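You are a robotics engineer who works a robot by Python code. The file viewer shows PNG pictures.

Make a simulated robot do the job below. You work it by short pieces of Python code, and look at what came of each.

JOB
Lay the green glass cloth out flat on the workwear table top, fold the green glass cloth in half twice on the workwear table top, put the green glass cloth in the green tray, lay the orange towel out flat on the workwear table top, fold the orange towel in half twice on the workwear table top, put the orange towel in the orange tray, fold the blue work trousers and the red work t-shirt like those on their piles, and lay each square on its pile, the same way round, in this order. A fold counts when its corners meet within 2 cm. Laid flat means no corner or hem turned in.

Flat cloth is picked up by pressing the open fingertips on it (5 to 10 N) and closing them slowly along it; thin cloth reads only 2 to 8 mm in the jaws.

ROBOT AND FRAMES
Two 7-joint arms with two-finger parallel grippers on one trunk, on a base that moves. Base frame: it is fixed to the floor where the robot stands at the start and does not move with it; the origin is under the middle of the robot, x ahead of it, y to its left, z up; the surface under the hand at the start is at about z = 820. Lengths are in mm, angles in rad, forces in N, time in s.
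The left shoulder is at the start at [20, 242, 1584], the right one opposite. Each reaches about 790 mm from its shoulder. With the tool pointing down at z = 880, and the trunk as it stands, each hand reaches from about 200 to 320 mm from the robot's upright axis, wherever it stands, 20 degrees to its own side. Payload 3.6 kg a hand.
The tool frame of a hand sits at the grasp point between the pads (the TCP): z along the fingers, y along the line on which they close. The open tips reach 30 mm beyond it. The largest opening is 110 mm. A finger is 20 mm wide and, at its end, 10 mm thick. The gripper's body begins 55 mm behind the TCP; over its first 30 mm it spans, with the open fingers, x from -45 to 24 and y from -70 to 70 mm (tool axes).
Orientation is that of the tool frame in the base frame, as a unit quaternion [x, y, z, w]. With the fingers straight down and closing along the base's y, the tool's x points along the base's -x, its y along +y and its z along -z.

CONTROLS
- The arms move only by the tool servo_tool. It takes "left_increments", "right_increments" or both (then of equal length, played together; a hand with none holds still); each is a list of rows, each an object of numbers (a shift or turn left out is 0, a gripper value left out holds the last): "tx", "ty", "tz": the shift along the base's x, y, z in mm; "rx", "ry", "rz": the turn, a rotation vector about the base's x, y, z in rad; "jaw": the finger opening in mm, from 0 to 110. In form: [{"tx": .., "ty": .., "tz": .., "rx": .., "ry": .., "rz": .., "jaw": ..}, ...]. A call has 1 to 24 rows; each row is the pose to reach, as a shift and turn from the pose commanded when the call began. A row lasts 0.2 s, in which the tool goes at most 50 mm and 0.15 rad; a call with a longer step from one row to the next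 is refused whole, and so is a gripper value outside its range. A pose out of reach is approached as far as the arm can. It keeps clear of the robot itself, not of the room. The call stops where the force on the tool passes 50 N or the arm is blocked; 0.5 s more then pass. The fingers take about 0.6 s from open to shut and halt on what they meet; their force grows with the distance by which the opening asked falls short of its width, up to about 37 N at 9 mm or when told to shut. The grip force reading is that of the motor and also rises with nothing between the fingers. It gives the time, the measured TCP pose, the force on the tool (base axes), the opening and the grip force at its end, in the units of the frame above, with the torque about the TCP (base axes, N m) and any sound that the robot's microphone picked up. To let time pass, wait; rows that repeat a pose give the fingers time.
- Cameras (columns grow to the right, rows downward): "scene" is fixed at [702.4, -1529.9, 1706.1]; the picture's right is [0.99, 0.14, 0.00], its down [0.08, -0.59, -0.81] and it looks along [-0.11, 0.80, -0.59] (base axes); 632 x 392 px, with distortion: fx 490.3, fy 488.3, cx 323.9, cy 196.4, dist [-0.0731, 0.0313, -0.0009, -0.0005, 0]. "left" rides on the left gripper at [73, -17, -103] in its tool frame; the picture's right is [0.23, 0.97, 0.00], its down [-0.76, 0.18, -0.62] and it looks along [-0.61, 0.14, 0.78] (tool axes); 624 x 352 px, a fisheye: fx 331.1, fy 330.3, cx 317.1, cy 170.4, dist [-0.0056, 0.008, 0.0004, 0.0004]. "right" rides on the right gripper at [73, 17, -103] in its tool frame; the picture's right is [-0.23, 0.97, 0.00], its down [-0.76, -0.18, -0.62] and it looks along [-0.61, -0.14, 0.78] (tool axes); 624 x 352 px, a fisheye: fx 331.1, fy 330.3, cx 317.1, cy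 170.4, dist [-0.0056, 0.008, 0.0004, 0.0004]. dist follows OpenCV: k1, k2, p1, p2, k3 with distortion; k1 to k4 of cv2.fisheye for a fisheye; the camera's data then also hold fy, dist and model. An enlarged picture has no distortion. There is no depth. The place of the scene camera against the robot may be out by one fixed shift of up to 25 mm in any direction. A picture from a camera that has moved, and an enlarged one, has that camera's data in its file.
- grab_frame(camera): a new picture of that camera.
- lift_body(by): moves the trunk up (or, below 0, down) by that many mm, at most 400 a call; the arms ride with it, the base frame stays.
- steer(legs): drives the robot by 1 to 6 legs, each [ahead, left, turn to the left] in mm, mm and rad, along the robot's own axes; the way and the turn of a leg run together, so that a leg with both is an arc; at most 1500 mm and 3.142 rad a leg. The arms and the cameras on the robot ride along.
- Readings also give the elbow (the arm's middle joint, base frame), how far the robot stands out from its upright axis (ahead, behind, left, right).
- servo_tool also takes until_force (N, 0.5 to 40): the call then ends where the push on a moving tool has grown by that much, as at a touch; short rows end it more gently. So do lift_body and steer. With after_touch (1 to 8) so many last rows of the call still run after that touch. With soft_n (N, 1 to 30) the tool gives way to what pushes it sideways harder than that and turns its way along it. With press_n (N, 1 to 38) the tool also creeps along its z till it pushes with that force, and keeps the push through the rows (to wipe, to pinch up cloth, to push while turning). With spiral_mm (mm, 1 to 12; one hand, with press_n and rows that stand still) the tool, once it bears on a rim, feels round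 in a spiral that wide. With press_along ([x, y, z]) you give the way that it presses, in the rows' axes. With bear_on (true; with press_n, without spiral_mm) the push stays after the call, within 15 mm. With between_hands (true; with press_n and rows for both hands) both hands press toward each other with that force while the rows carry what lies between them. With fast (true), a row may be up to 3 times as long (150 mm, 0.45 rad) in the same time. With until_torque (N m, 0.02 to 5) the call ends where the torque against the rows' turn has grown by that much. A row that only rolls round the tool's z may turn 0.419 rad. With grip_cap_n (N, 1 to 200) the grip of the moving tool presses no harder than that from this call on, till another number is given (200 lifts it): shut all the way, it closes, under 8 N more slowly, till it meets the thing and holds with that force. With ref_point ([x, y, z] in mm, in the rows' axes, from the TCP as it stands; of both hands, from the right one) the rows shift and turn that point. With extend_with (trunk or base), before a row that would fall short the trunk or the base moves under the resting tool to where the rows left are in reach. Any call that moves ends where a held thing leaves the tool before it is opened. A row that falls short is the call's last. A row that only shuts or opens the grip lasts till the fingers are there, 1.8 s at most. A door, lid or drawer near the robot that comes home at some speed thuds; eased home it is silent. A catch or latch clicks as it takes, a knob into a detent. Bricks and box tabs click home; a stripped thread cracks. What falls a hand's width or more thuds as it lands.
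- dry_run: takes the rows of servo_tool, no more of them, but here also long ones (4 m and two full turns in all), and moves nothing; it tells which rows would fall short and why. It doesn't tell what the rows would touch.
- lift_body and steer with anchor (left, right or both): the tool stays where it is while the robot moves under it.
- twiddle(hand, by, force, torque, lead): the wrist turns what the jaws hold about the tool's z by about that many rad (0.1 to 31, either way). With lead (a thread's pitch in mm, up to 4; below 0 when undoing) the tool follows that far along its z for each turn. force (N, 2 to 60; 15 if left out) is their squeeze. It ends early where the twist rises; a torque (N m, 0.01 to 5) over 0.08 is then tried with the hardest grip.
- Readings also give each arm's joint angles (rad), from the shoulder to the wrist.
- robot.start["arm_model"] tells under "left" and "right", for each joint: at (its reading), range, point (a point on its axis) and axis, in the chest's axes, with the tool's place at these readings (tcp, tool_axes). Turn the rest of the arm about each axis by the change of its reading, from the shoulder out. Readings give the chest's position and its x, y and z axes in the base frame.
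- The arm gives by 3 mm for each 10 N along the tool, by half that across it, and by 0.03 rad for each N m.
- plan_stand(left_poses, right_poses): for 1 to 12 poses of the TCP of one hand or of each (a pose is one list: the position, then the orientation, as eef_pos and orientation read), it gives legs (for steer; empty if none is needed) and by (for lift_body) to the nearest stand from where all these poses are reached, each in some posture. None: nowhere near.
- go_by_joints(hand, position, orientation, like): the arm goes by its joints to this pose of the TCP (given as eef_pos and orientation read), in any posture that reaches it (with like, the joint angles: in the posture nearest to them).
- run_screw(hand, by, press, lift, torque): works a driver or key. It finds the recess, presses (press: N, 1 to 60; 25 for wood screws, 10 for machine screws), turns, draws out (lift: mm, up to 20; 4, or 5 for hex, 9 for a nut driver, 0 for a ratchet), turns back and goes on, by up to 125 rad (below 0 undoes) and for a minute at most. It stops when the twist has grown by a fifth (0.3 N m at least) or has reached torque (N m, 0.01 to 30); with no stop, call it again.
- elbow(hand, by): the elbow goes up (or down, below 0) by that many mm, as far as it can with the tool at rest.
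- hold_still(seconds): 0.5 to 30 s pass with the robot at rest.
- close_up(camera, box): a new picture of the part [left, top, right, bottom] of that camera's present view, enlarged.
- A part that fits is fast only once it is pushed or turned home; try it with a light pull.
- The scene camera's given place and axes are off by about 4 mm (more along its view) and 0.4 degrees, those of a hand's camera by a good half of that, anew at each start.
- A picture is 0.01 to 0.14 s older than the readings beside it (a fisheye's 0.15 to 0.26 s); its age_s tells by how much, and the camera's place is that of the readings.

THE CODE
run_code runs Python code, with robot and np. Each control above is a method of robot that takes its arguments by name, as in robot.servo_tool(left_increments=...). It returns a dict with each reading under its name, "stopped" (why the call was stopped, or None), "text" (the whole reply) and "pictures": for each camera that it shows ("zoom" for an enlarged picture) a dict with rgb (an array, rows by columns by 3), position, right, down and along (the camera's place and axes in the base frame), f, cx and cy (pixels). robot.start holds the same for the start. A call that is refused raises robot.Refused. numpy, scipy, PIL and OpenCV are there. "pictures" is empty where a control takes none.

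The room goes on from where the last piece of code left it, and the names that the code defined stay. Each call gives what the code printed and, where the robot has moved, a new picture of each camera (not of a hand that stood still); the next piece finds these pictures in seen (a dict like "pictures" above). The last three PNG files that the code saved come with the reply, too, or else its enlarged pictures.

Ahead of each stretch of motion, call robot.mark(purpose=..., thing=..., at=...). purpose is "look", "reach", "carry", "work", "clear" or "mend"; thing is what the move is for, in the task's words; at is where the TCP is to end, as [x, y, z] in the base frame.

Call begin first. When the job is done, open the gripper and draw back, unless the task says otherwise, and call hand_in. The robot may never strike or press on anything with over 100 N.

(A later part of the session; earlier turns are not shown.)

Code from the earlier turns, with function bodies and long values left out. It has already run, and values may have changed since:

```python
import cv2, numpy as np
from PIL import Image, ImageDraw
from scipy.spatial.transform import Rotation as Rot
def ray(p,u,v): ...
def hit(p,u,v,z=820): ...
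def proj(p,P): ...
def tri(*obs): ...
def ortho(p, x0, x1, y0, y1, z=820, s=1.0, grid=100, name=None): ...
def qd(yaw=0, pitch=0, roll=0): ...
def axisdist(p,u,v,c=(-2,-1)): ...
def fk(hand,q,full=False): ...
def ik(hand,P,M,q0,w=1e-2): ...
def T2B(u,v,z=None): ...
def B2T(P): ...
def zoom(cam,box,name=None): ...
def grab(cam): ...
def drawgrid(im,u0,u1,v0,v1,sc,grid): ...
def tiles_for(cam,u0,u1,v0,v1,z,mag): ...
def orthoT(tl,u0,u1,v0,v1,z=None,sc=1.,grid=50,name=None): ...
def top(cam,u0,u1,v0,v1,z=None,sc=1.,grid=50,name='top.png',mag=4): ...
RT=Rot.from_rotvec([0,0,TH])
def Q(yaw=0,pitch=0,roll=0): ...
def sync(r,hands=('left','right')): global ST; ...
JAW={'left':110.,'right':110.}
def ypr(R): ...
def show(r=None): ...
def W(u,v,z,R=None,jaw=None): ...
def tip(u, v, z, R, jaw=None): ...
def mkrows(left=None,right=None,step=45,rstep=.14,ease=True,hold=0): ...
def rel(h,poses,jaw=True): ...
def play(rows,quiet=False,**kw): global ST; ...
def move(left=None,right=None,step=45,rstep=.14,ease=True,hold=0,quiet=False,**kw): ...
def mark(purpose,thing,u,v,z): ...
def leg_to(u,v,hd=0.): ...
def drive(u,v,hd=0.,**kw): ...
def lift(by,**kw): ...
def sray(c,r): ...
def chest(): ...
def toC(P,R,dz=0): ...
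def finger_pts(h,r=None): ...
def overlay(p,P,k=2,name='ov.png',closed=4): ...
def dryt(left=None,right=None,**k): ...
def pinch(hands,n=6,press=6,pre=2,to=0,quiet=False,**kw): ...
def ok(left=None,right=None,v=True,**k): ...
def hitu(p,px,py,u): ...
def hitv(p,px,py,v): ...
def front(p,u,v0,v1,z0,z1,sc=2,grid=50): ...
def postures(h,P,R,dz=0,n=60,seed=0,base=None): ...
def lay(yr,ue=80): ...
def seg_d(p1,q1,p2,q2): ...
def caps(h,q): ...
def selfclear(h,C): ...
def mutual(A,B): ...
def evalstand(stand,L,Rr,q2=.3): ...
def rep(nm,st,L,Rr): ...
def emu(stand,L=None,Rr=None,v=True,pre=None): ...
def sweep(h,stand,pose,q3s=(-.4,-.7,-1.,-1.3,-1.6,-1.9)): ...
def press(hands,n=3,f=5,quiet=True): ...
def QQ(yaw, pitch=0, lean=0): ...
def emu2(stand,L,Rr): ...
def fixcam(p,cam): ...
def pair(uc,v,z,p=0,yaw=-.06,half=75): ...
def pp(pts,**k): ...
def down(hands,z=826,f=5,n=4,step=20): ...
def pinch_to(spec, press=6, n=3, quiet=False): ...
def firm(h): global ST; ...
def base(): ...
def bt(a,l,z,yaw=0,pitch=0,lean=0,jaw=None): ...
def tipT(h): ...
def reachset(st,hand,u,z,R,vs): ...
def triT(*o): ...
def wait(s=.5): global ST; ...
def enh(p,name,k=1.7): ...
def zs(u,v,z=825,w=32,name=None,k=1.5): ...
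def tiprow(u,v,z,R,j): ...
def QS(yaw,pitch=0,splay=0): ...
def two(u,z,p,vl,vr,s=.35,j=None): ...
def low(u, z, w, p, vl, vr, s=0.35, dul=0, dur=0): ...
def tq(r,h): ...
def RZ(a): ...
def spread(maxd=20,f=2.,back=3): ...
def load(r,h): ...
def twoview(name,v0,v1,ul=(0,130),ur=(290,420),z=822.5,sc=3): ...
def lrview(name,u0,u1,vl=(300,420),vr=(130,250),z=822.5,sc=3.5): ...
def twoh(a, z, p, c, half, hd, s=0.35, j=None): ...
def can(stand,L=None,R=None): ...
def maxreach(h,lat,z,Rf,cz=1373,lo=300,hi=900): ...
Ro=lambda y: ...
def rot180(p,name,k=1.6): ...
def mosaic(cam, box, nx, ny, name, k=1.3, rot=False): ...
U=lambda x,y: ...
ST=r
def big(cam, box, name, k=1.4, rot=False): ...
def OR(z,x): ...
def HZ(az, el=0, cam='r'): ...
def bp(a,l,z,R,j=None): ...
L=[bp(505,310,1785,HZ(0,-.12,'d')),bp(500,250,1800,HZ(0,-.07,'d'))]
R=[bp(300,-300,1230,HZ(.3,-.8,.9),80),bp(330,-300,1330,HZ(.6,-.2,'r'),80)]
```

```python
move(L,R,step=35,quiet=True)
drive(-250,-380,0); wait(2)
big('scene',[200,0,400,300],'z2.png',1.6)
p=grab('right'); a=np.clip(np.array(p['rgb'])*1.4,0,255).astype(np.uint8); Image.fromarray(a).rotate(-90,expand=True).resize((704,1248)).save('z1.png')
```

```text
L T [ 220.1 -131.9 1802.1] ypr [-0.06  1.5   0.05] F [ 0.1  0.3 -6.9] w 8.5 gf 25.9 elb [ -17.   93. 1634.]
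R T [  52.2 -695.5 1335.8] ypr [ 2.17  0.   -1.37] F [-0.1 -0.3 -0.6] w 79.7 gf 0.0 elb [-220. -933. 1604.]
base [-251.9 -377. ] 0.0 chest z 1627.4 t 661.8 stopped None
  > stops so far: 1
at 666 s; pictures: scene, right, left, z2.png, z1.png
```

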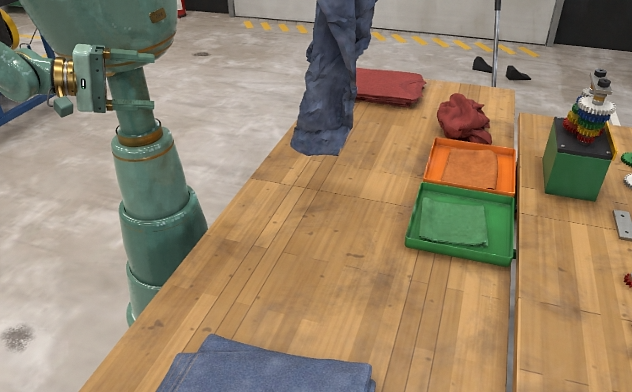

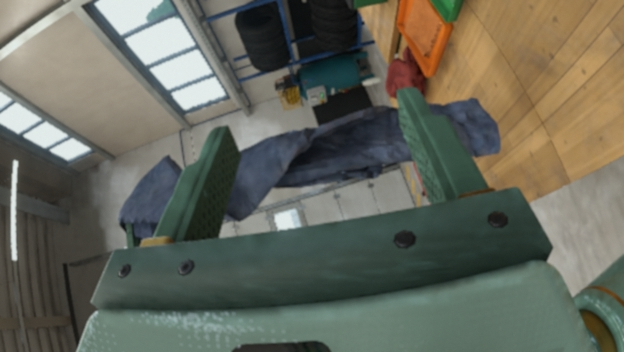

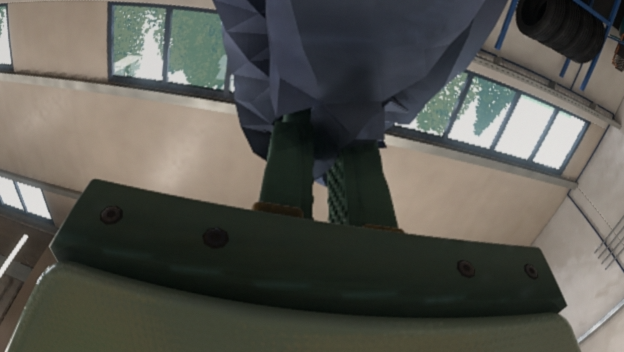

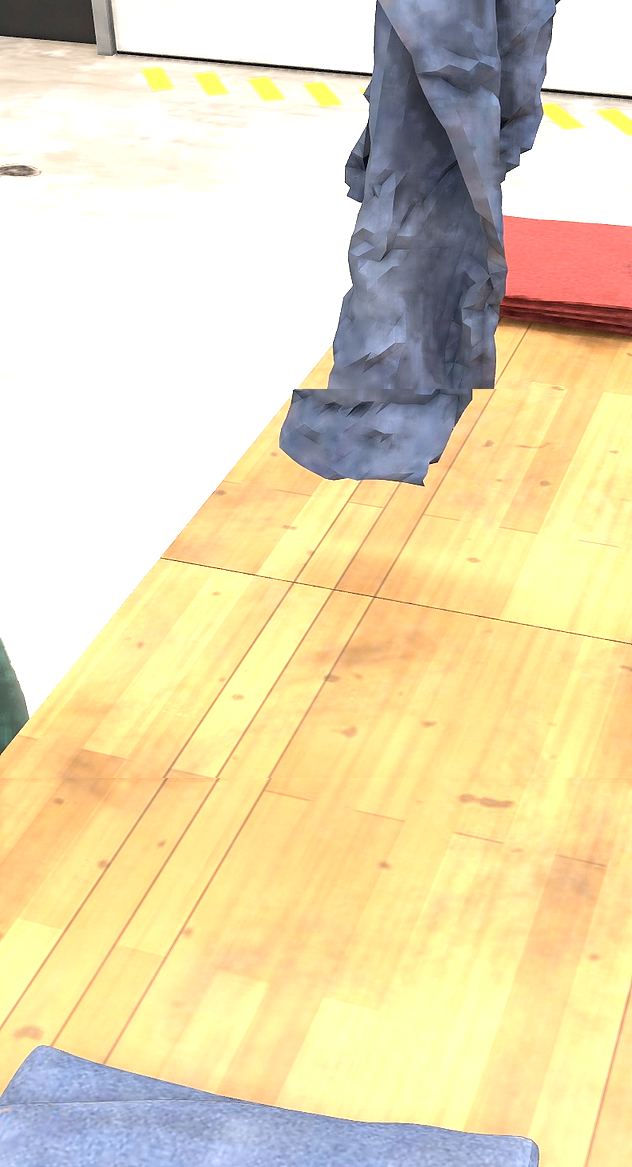

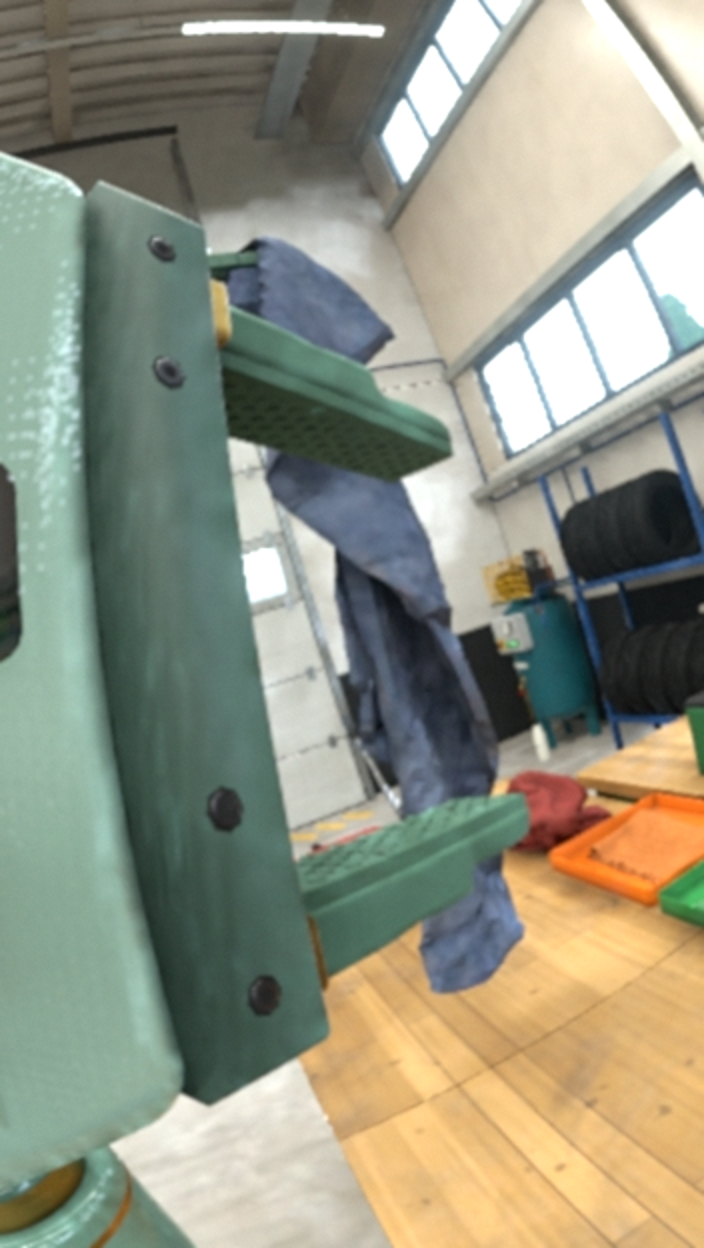

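```python
wait(6)
def strip(cam,boxes,name,k=1.8,rot=-90):
    ims=[]; ps=[]
    for b in boxes:
        p=zoom(cam,b); ps.append(p); ims.append(np.array(Image.fromarray(np.clip(np.array(p['rgb'])*k,0,255).astype(np.uint8)).rotate(rot)))
    Image.fromarray(np.vstack(ims) if len(ims)<3 else np.hstack(ims)).save(name); return ps
strip('right',[[100,100,260,260],[230,70,390,230]],'z1.png')
strip('right',[[290,70,410,190],[400,60,520,180]],'z2.png')
p=zoom('scene',[220,0,420,124]); enh(p,'z3.png',1.6)
```

```text
at 676 s; pictures: scene, z1.png, z2.png, z3.png
```

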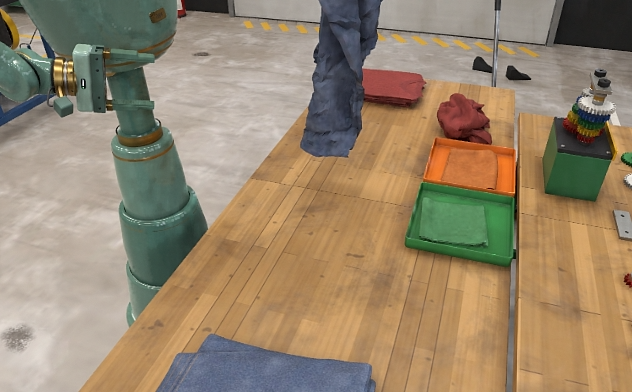

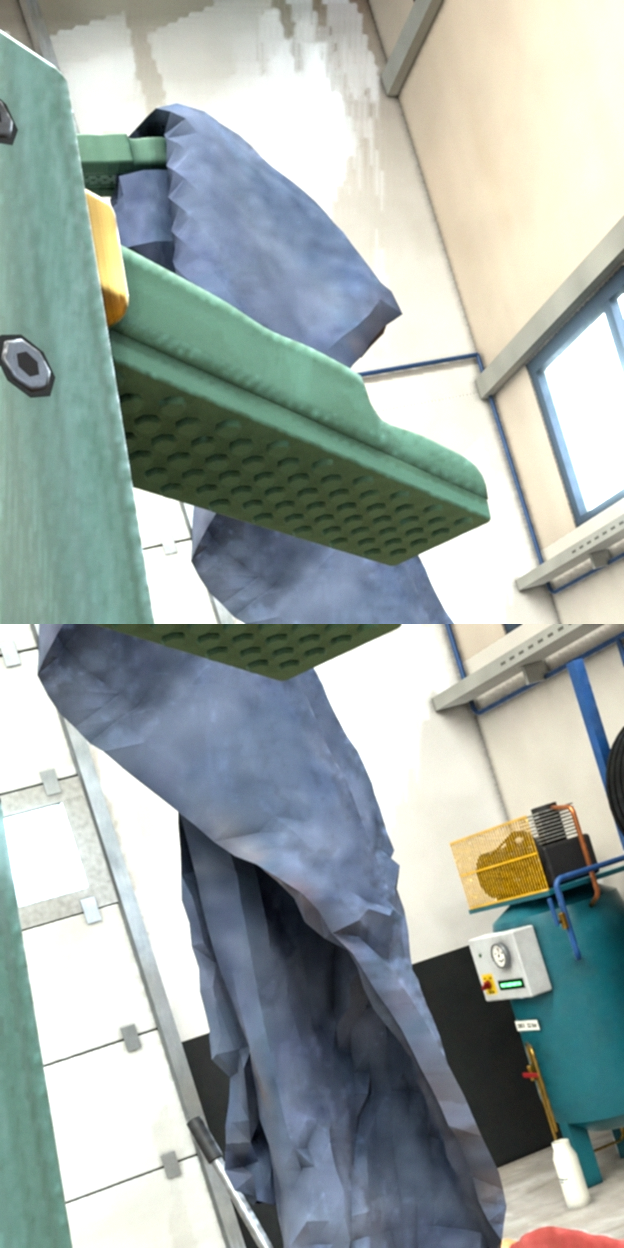

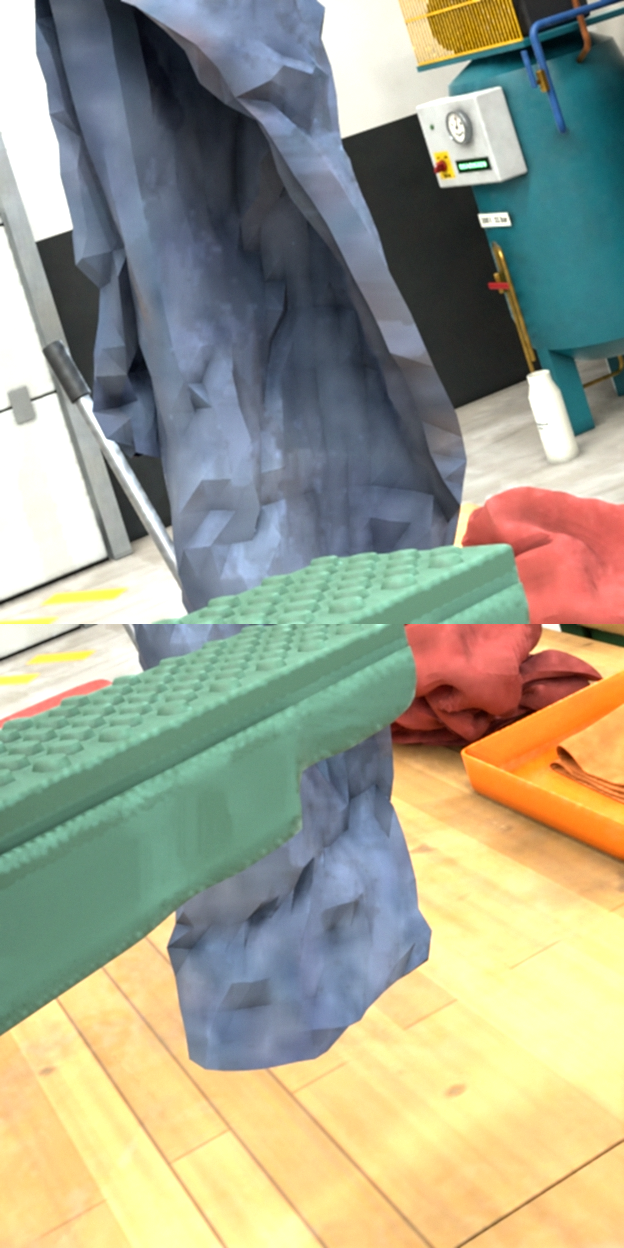

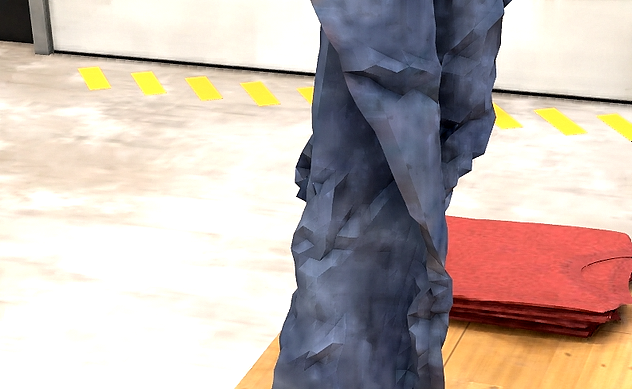

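```python
mark('reach','blue work trousers',130,-560,1520)
R=[tip(140,-560,1520,HZ(.85,0,'r'),0)]
if ok(None,R): move(None,R,step=40,hold=2)
wait(.5)
def vstrip(cam,x0,x1,y0,y1,name,k=1.8,rot=-90):
    w=y1-y0; n=int(np.ceil((x1-x0)/w)); return strip(cam,[[x0+i*w,y0,x0+(i+1)*w,y1] for i in range(n)],name,k,rot)
p=grab('right'); a=np.clip(np.array(p['rgb'])*1.4,0,255).astype(np.uint8); Image.fromarray(a).rotate(-90,expand=True).resize((704,1248)).save('z1.png')
```

```text
L T [ 219.6 -130.1 1802. ] ypr [-0.07  1.5   0.05] F [-0.2  0.5 -5.5] w 8.5 gf 25.2 elb [ -16.   88. 1631.]
R T [ 119.3 -580.8 1521.4] ypr [ 2.42 -0.   -1.57] F [ 0.3  0.7 -0.2] w 0.0 gf 28.6 elb [-211. -925. 1556.]
base [-251.8 -377.1] 0.0 chest z 1628.3 t 678.2 stopped None
  > right joints allow a turn about the tool's z of: [6.283, -5.411] | stops so far: 1
at 679 s; pictures: scene, right, z1.png
```

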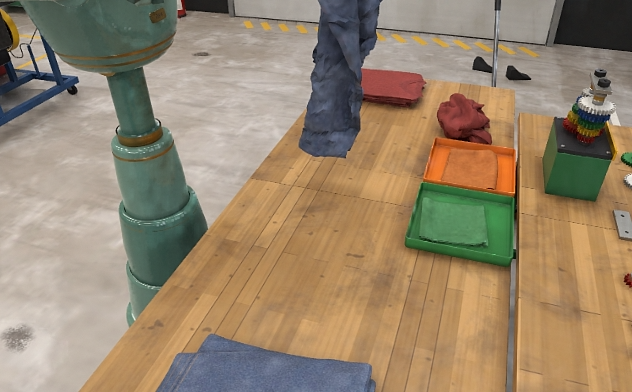

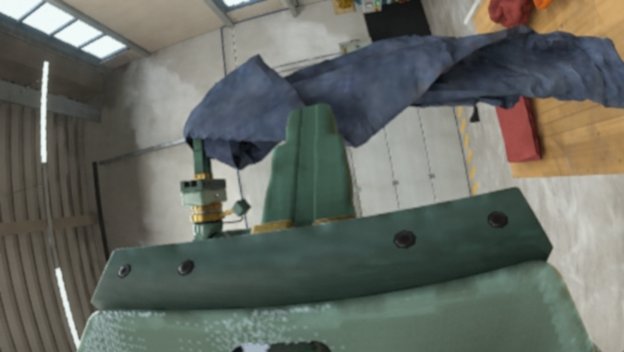

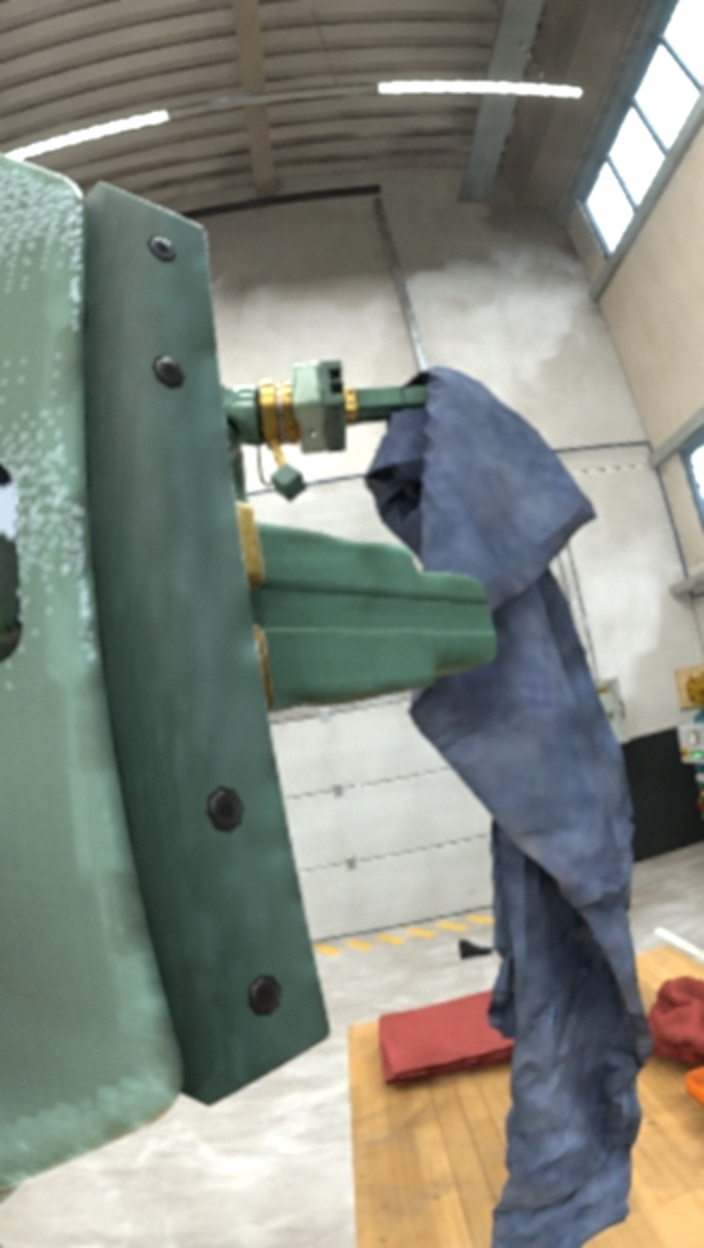

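```python
strip('right',[[170,40,310,180],[290,30,430,170]],'z1.png',2.2)
strip('right',[[215,35,295,115],[205,115,285,195]],'z2.png',2.6)
p=zoom('left',[200,0,480,200]); rot180(p,'z3.png',2.6)
```

```text
at 680 s; pictures: z1.png, z2.png, z3.png
```

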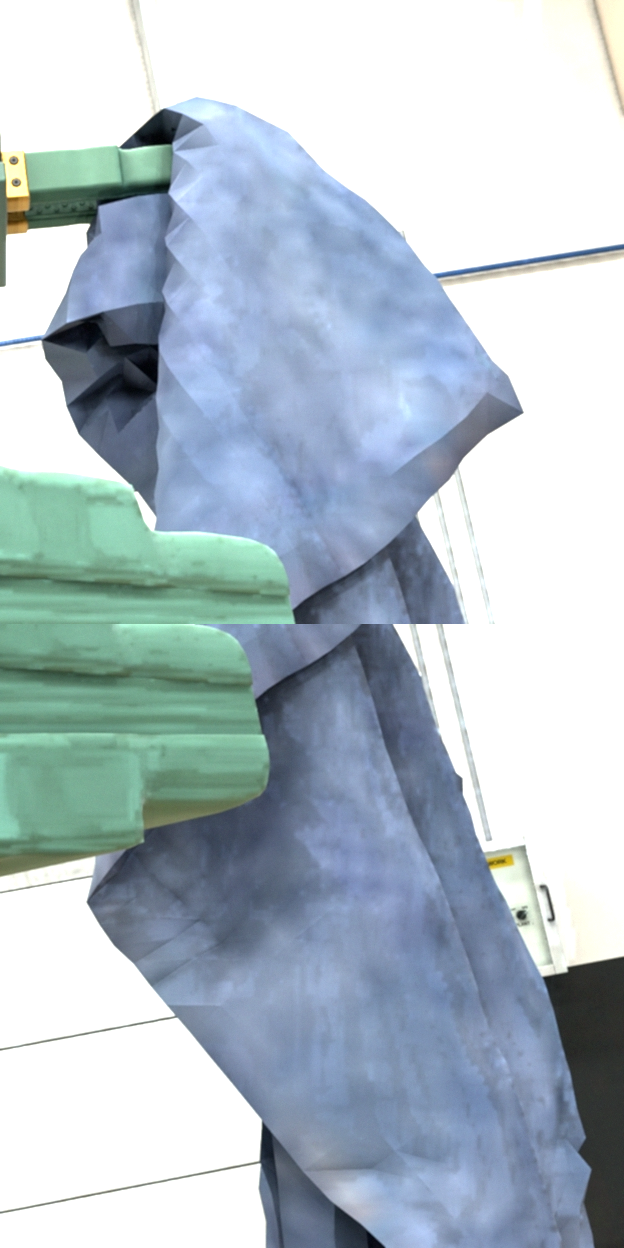

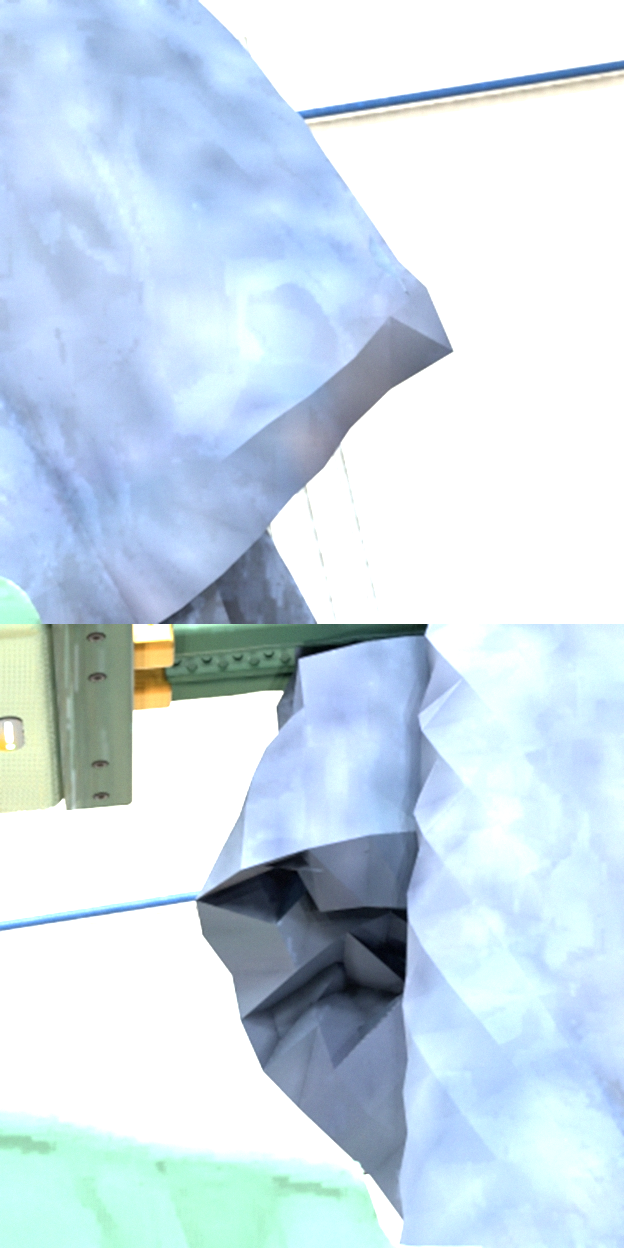

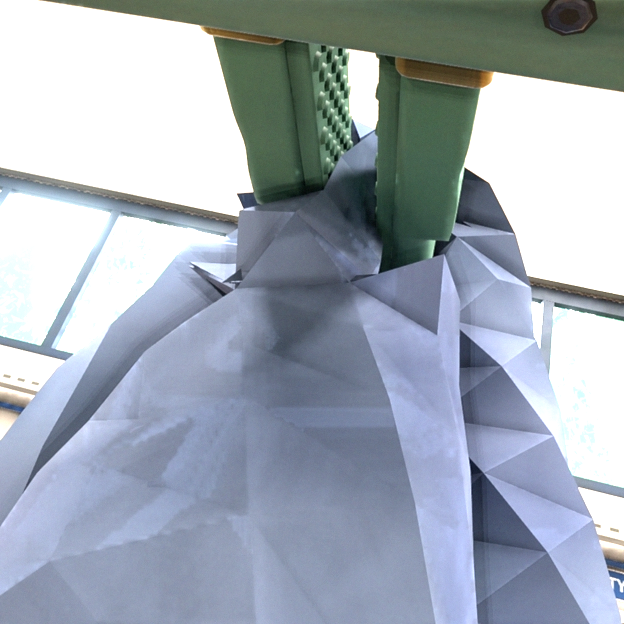

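```python
mark('work','blue work trousers',190,-230,1800)
L=[tip(235,-190,1800,HZ(-.5,-.07,'d')),tip(205,-250,1800,HZ(-.95,-.07,'d'))]
R=[tip(130,-600,1560,HZ(.9,0,'r'),0),tip(120,-640,1600,HZ(.95,0,'r'),0)]
if ok(L,R): move(L,R,step=14,rstep=.09,hold=1)
wait(4)
p=grab('right'); a=np.clip(np.array(p['rgb'])*1.4,0,255).astype(np.uint8); Image.fromarray(a).rotate(-90,expand=True).resize((704,1248)).save('z1.png')
```

```text
L T [ 187.7 -223.7 1802.3] ypr [-0.99  1.5   0.04] F [ 0.2  0.4 -5.9] w 8.1 gf 24.3 elb [ -17.   90. 1595.]
R T [ 101.8 -662.5 1601.4] ypr [ 2.52 -0.01 -1.57] F [0.1 0.7 0.3] w 0.0 gf 28.3 elb [-230. -898. 1770.]
base [-251.8 -377.1] 0.0 chest z 1628.3 t 683.5 stopped None
  > left joints allow a turn about the tool's z of: [3.665, -2.618] | right joints allow a turn about the tool's z of: [0.698, -5.934] | stops so far: 1
at 688 s; pictures: scene, right, left, z1.png
```

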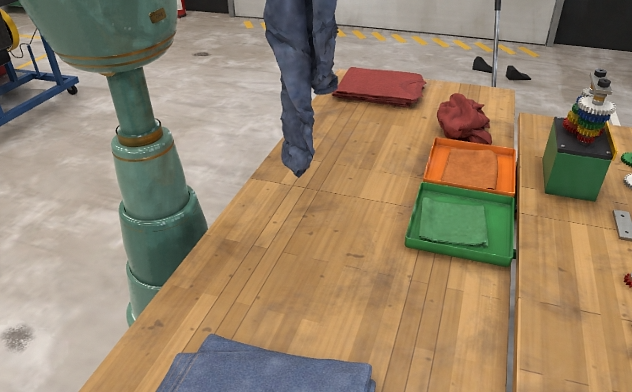

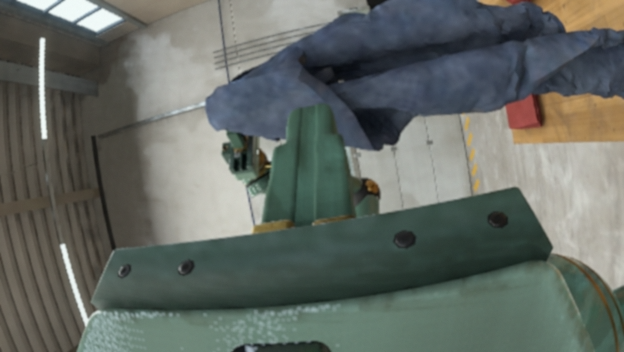

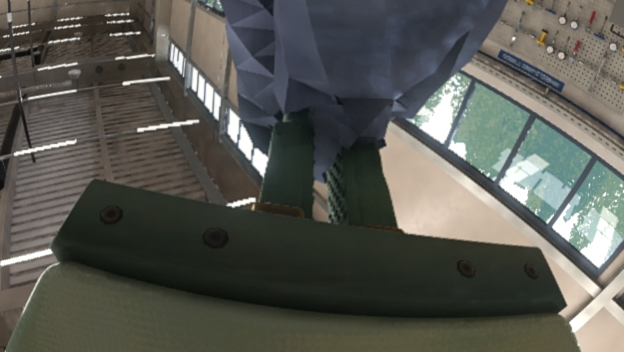

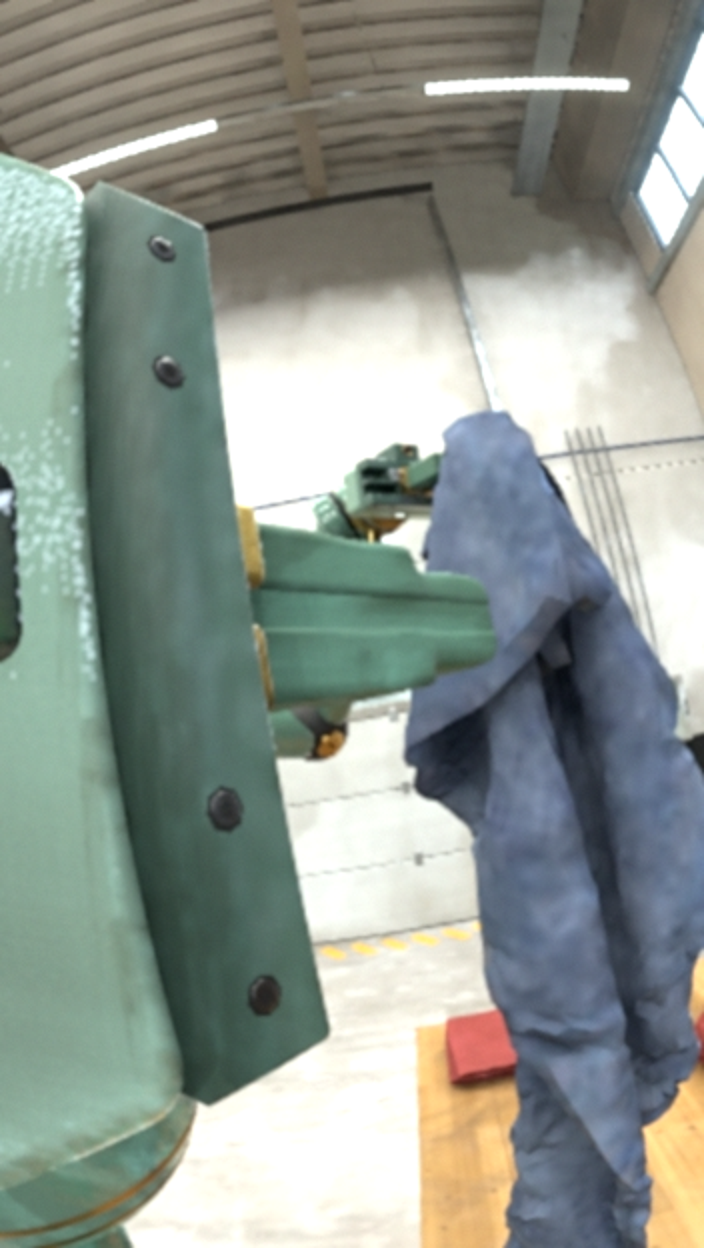

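```python
pA=strip('right',[[200,10,340,150],[300,0,440,140]],'z1.png',2.2)
pB=strip('right',[[265,30,345,110]],'z2.png',2.4)
big('scene',[225,0,385,190],'z3.png',1.6)
```

```text
at 689 s; pictures: z1.png, z2.png, z3.png
```

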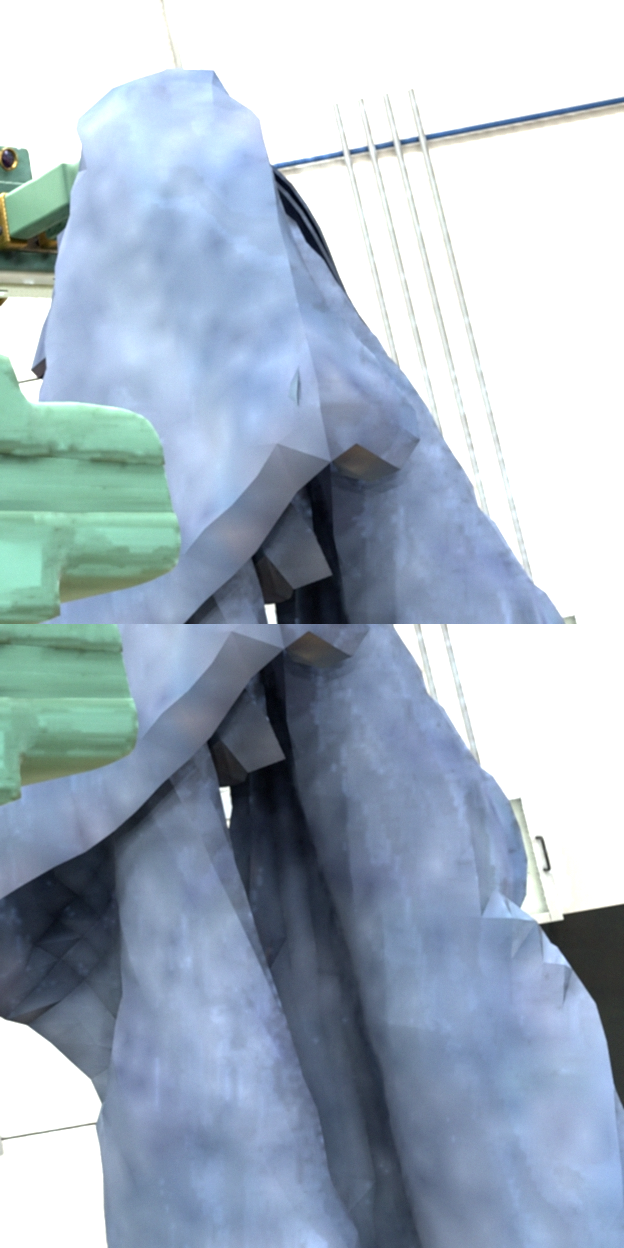

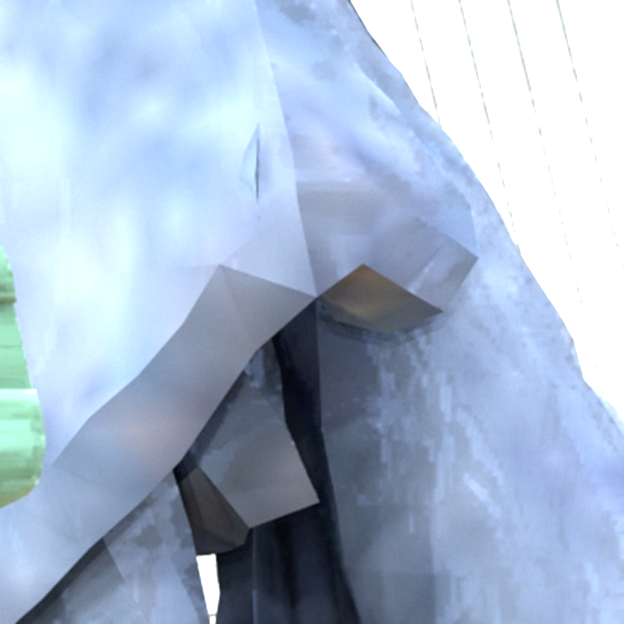

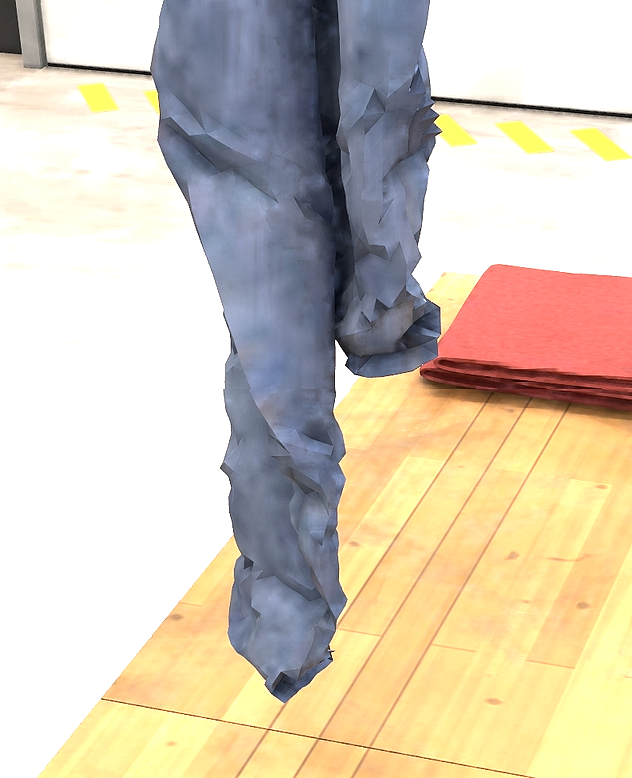

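```python
def moved(p,Rd,c0,c1):
    q=dict(p); q['position']=Rd.apply(np.array(p['position'])-c0)+c1
    for k in('right','down','along'): q[k]=Rd.apply(np.array(p[k]))
    return q
pnow=grab('right')
Rr=Rot.from_quat(ST['right_orientation']); cr=np.array(ST['right_eef_pos'])
pold=moved(pnow,HZ(.85,0,'r')*Rr.inv(),cr,T2B(119.3,-580.8,1521.4))
Rl=Rot.from_quat(ST['left_orientation']); cl=np.array(ST['left_eef_pos'])
pold2=moved(pold,Rl*HZ(0,-.07,'d').inv(),T2B(219.6,-130.1,1802),cl)
V=lambda x,y:(y,623-x)
print('A',triT((pB[0],*V(315,297)),(pold2,258,54.5)))
print('fold tip',triT((pnow,381,351-204),(pold2,356,351-205)))
print('left tips',tipT('left'))
```

```text
A (array([ 223.3, -367.3, 1643.7]), array([5.8, 5.8]))
fold tip (array([ 100.7, -215.8, 1531.5]), array([18.5, 18.5]))
left tips [ 206.2  -247.73 1799.24]
at 689 s; pictures: none, as the robot has not moved
```

```python
mark('reach','blue work trousers',190,-470,1640)
L=[tip(205,-250,1800,HZ(-1.12,-.07,'d')),tip(205,-250,1800,HZ(-1.3,-.07,'d'))]
R=[tip(165,-550,1620,HZ(1.3,0,.8),40),tip(190,-455,1640,HZ(1.65,0,0.),70)]
print(ok(L,R))
R2=[tip(165,-550,1620,HZ(1.3,0,2.35),40),tip(190,-455,1640,HZ(1.65,0,'u'),70)]
print(ok(L,R2))
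```

```text
14 rows: right hand would fall short: row 6, 7, 8, 9, 10, 11, 12, 13, 14 (row 6: joint 7 at its end (1 is at the shoulder); short by 17.0 mm and 0.157 rad; another posture of the arm reaches the last pose; with extend_with the robot looks for a place from which the rows are in reach)
False
True
at 689 s; pictures: scene
```

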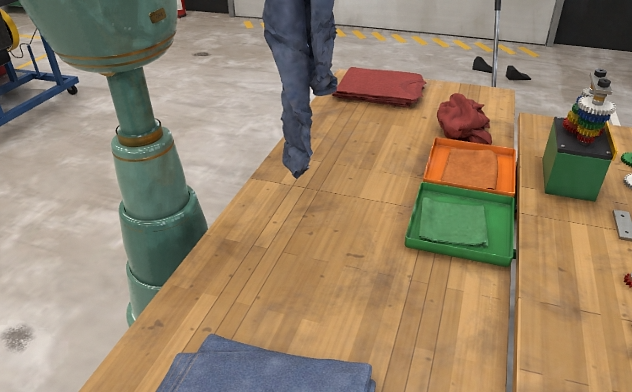

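```python
move(L,R2,step=30,rstep=.13,hold=1)
wait(3)
pC=grab('right'); rot180(pC,'z1.png',1.8)
```

```text
L T [ 195.9 -219.7 1802.9] ypr [-1.3   1.51  0.  ] F [ 0.2 -0.4 -5.5] w 8.0 gf 24.1 elb [   5.   64. 1586.]
R T [ 193.  -483.8 1640.7] ypr [ 1.89 -1.57 -2.89] F [-1.2 -0.5 -0.7] w 69.6 gf 0.1 elb [ -23. -815. 1748.]
base [-251.8 -377.1] 0.0 chest z 1627.9 t 692.6 stopped None
  > left joints allow a turn about the tool's z of: [3.84, -3.491] | right joints allow a turn about the tool's z of: [1.571, -4.538] | stops so far: 1
at 696 s; pictures: scene, right, left, z1.png
```

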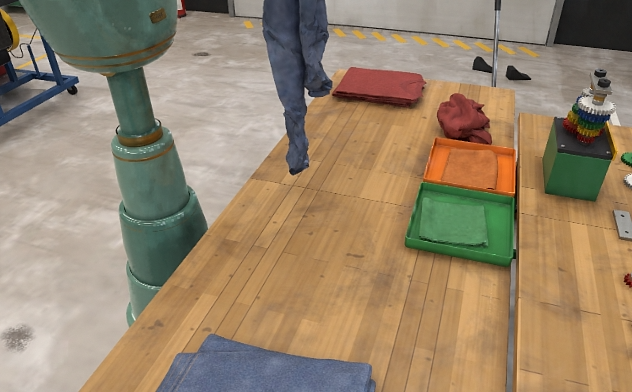

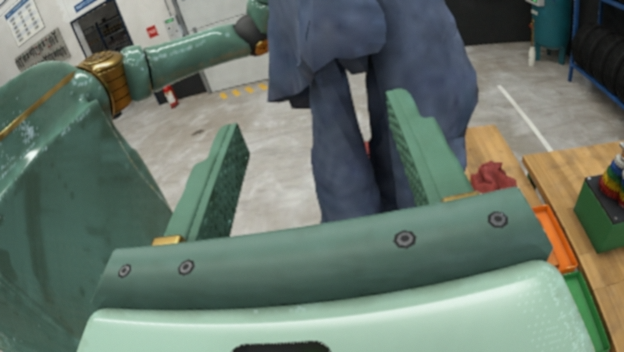

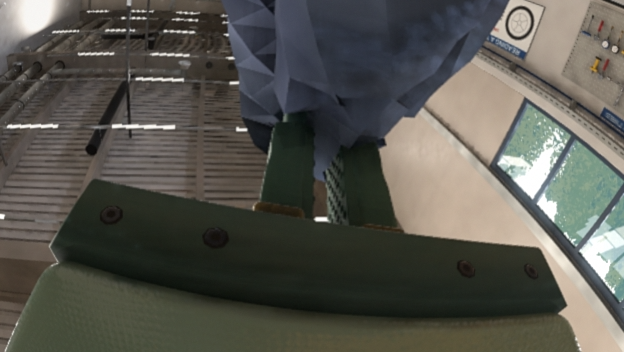

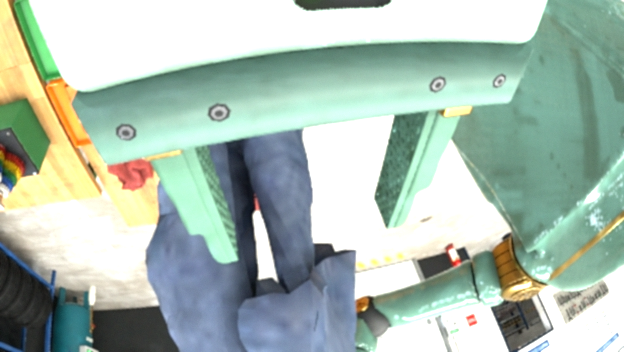

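```python
pC=zoom('right',[262,0,392,115]); enh(pC,'z1.png',2.2)
for P_ in[(181,-366,1644)]:
    print(proj(pC,T2B(*P_)[None]))
```

```text
[[248.   350.47]]
at 696 s; pictures: z1.png
```

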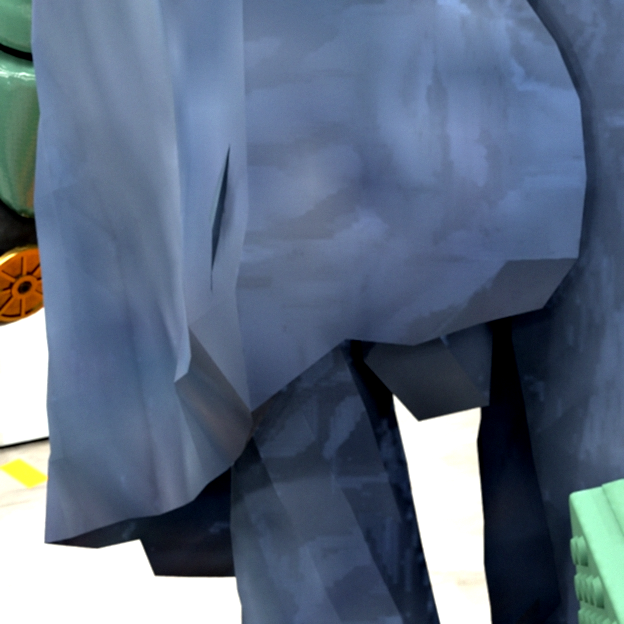

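```python
Rl2=Rot.from_quat(ST['left_orientation']); cl2=np.array(ST['left_eef_pos'])
pB2=moved(pB[0],Rl2*Rl.inv(),cl,cl2); pold3=moved(pold2,Rl2*Rl.inv(),cl,cl2)
print('A',triT((pC,250,410),(pB2,*V(315,297))),triT((pC,250,410),(pold3,258,54.5)))
print('facet',triT((pC,176,380),(pB2,*V(220,264))),triT((pC,190,330),(pB2,*V(220,264))))
print('slit',triT((pC,222,220),(pB2,*V(252,165))))
print('2nd',triT((pC,578,260),(pB2,*V(477,258))),triT((pC,545,308),(pB2,*V(441,312))))
print('low piece',triT((pC,487,405),(pB2,*V(318,502))))
print(tipT('right'))
```

```text
A (array([ 179.1, -371.1, 1638.3]), array([1.9, 1.9])) (array([ 178.8, -369.8, 1644.3]), array([7.8, 7.8]))
facet (array([ 166.5, -365.1, 1645.4]), array([4.4, 4.4])) (array([ 170.2, -357.6, 1648.4]), array([2.3, 2.3]))
slit (array([ 179.6, -361.1, 1665.1]), array([3.1, 3.1]))
2nd (array([ 231.7, -352.1, 1644.6]), array([2., 2.])) (array([ 226.2, -345.1, 1635.7]), array([2.1, 2.1]))
low piece (array([ 214.9, -306.9, 1604.6]), array([1.2, 1.2]))
[ 190.61 -453.88 1640.92]
at 696 s; pictures: none, as the robot has not moved
```

```python
mark('reach','blue work trousers',190,-374,1656)
Rg=HZ(1.62,0,'u')
R=[tip(194,-420,1652,Rg,100),tip(192,-343,1656,Rg,100)]
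if ok(None,R): move(None,R,step=25,hold=1,quiet=True)
pD=zoom('right',[220,0,420,200]); enh(pD,'z1.png',2.)
rows=[tiprow(190,-343,1656,Rg,70),tiprow(187,-343,1656,Rg,40),tiprow(185,-343,1656,Rg,12),tiprow(184,-343,1656,Rg,0),tiprow(184,-343,1656.3,Rg,0)]
play({'right':rows}); wait(.5)
pD=zoom('right',[220,0,420,200]); enh(pD,'z2.png',2.)
```

```text
L T [ 195.7 -219.6 1802.9] ypr [-1.27  1.51 -0.03] F [-0.3 -0.2 -6.8] w 8.0 gf 24.0 elb [   3.   63. 1584.]
R T [ 184.9 -371.4 1657.4] ypr [ 1.36 -1.57  2.88] F [0.3 0.5 0.8] w 6.5 gf 8.5 elb [  16. -774. 1738.]
base [-251.8 -377.1] 0.0 chest z 1627.4 t 700.0 stopped None
  > right joints allow a turn about the tool's z of: [1.745, -4.363] | stops so far: 1
at 701 s; pictures: scene, right, z1.png, z2.png
```

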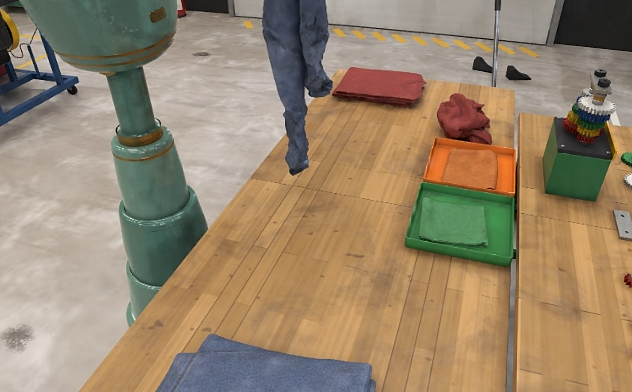

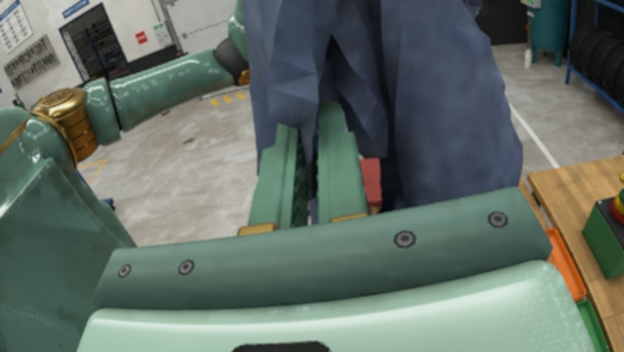

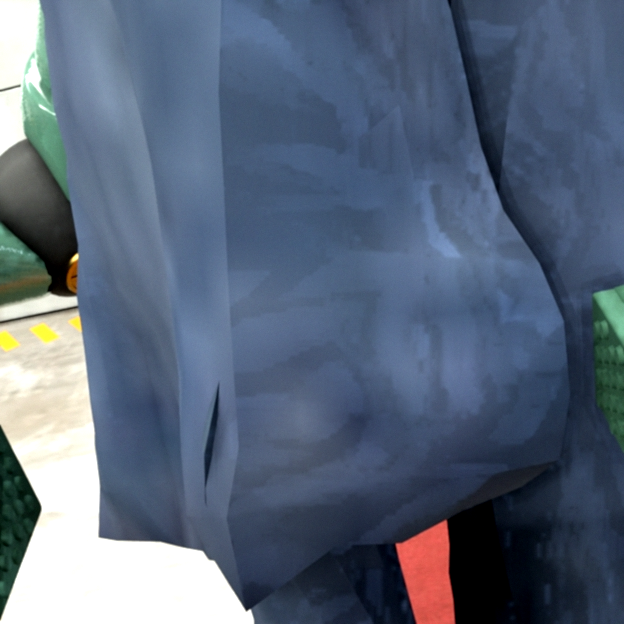

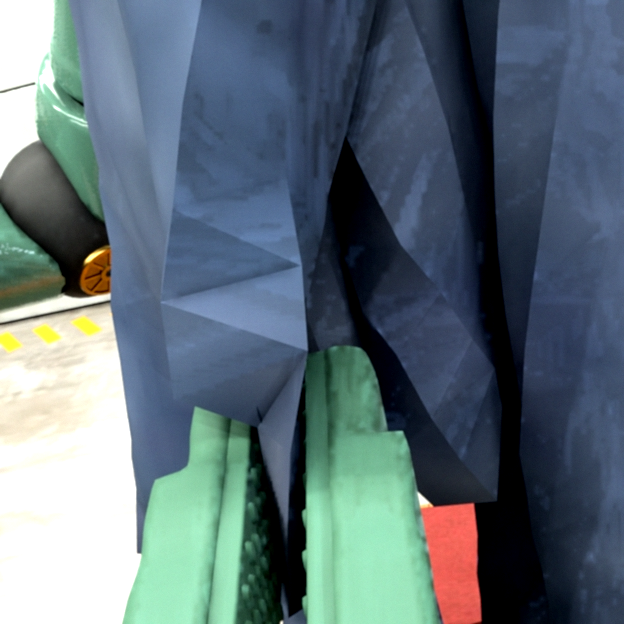

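```python
show(); print(ST['text'])
```

```text
L T [ 195.8 -219.7 1802.9] ypr [-1.29  1.5  -0.01] F [-0.2 -0.2 -6.7] w 8.0 gf 24.1 elb [   3.   63. 1584.]
R T [ 185.3 -372.1 1657.6] ypr [ 1.68 -1.57 -3.08] F [ 0.3  0.4 -0.3] w 6.5 gf 8.8 elb [  14. -775. 1738.]
base [-251.8 -377.1] 0.0 chest z 1627.4 t 700.7 stopped None
  > stops so far: 1
time_s: 700.7
left_eef_pos: [470.3, -306.8, 1802.9]
left_orientation: [0.491, 0.541, -0.459, 0.505]
left_force: [-0.2, -0.2, -6.7]
left_mean force: [0.34, -0.56, -6.97]
left_wrist_torque: [0.3, 0.03, 0.04]
left_grip_width: 8.0
left_gripper_force: 24.1
left_joint angles: [1.269, 0.73, -0.417, 1.735, 2.356, -1.307, 0.047]
left_elbow: [330.1, 5.6, 1583.6]
right_eef_pos: [433.3, -455.0, 1657.6]
right_orientation: [0.53, 0.467, 0.531, -0.468]
right_force: [0.4, 0.3, -0.3]
right_mean force: [-0.05, 0.2, 0.19]
right_wrist_torque: [0.01, -0.01, -0.04]
right_grip_width: 6.5
right_gripper_force: 8.8
right_joint angles: [-1.1, 2.548, 1.011, 1.73, -2.175, -0.838, 1.288]
right_elbow: [194.0, -821.9, 1737.5]
trunk travel left (down, up): [-740.0, 23.0]
robot x, y, heading: [2.1, -383.4, -0.176]
stands out: [505.0, 309.0, 518.0, 472.0]
chest position: [0.2, -382.6, 1627.4]
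chest axes: [[0.9842, -0.1772, -0.0007], [0.1772, 0.9842, -0.0002], [0.0008, 0.0, 1.0]]
stops so far: 1
at 701 s; pictures: none, as the robot has not moved
```

```python
def reclose(h,by=3.5):
    global ST
    r=robot.servo_tool(**{h+'_increments':[{'jaw':ST[h+'_grip_width']+by},{'jaw':0}]}); ST=r; JAW[h]=0.; print(h,r[h+'_grip_width'],r[h+'_gripper_force']); return r
reclose('right')
pD=zoom('right',[220,0,420,200]); enh(pD,'z2.png',2.)
```

```text
right 6.1 23.1
at 702 s; pictures: scene, right, z2.png
```

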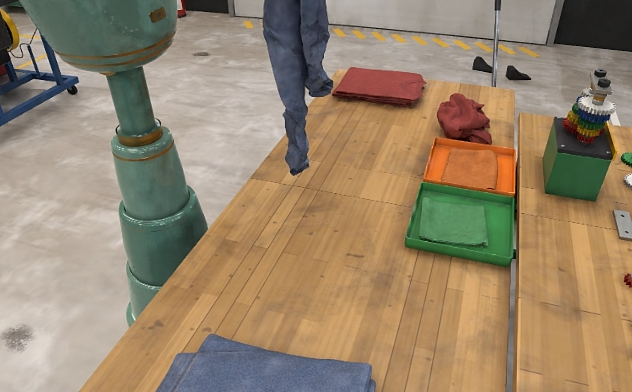

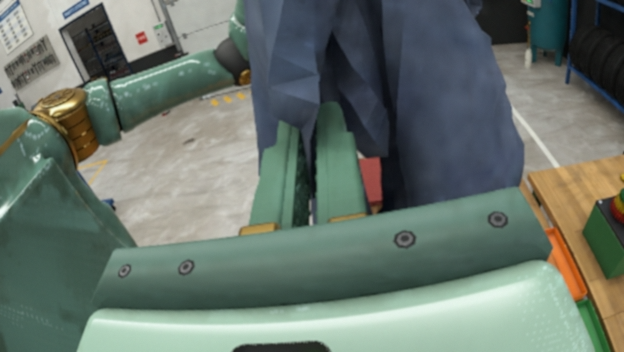

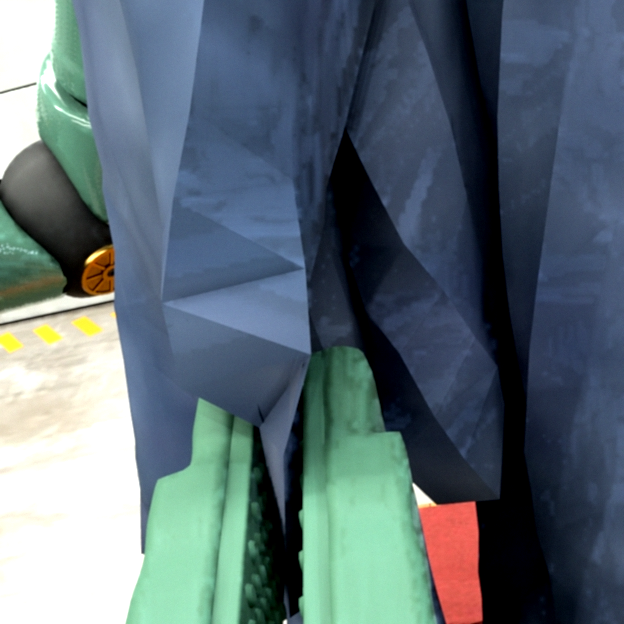

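```python
mark('work','blue work trousers',205,-340,1960)
R=[tip(188,-395,1735,HZ(1.58,0,'u')),tip(192,-400,1835,HZ(1.52,.05,'u')),tip(200,-350,1925,HZ(1.45,.12,'u')),tip(205,-310,1955,HZ(1.4,.15,'u'))]
if ok(None,R): move(None,R,step=25,hold=1,until_force=None) if False else move(None,R,step=25,hold=1)
wait(.5); print(ST['left_mean force'],ST['right_mean force'])
```

```text
9 rows: right hand would fall short: row 8, 9 (row 8: joint 2, 5 at its end (1 is at the shoulder); short by 32.0 mm and 0.035 rad; another posture of the arm reaches the last pose; with extend_with the robot looks for a place from which the rows are in reach)
[-0.06, -0.06, -6.61] [0.02, 0.4, 0.38]
at 703 s; pictures: scene
```

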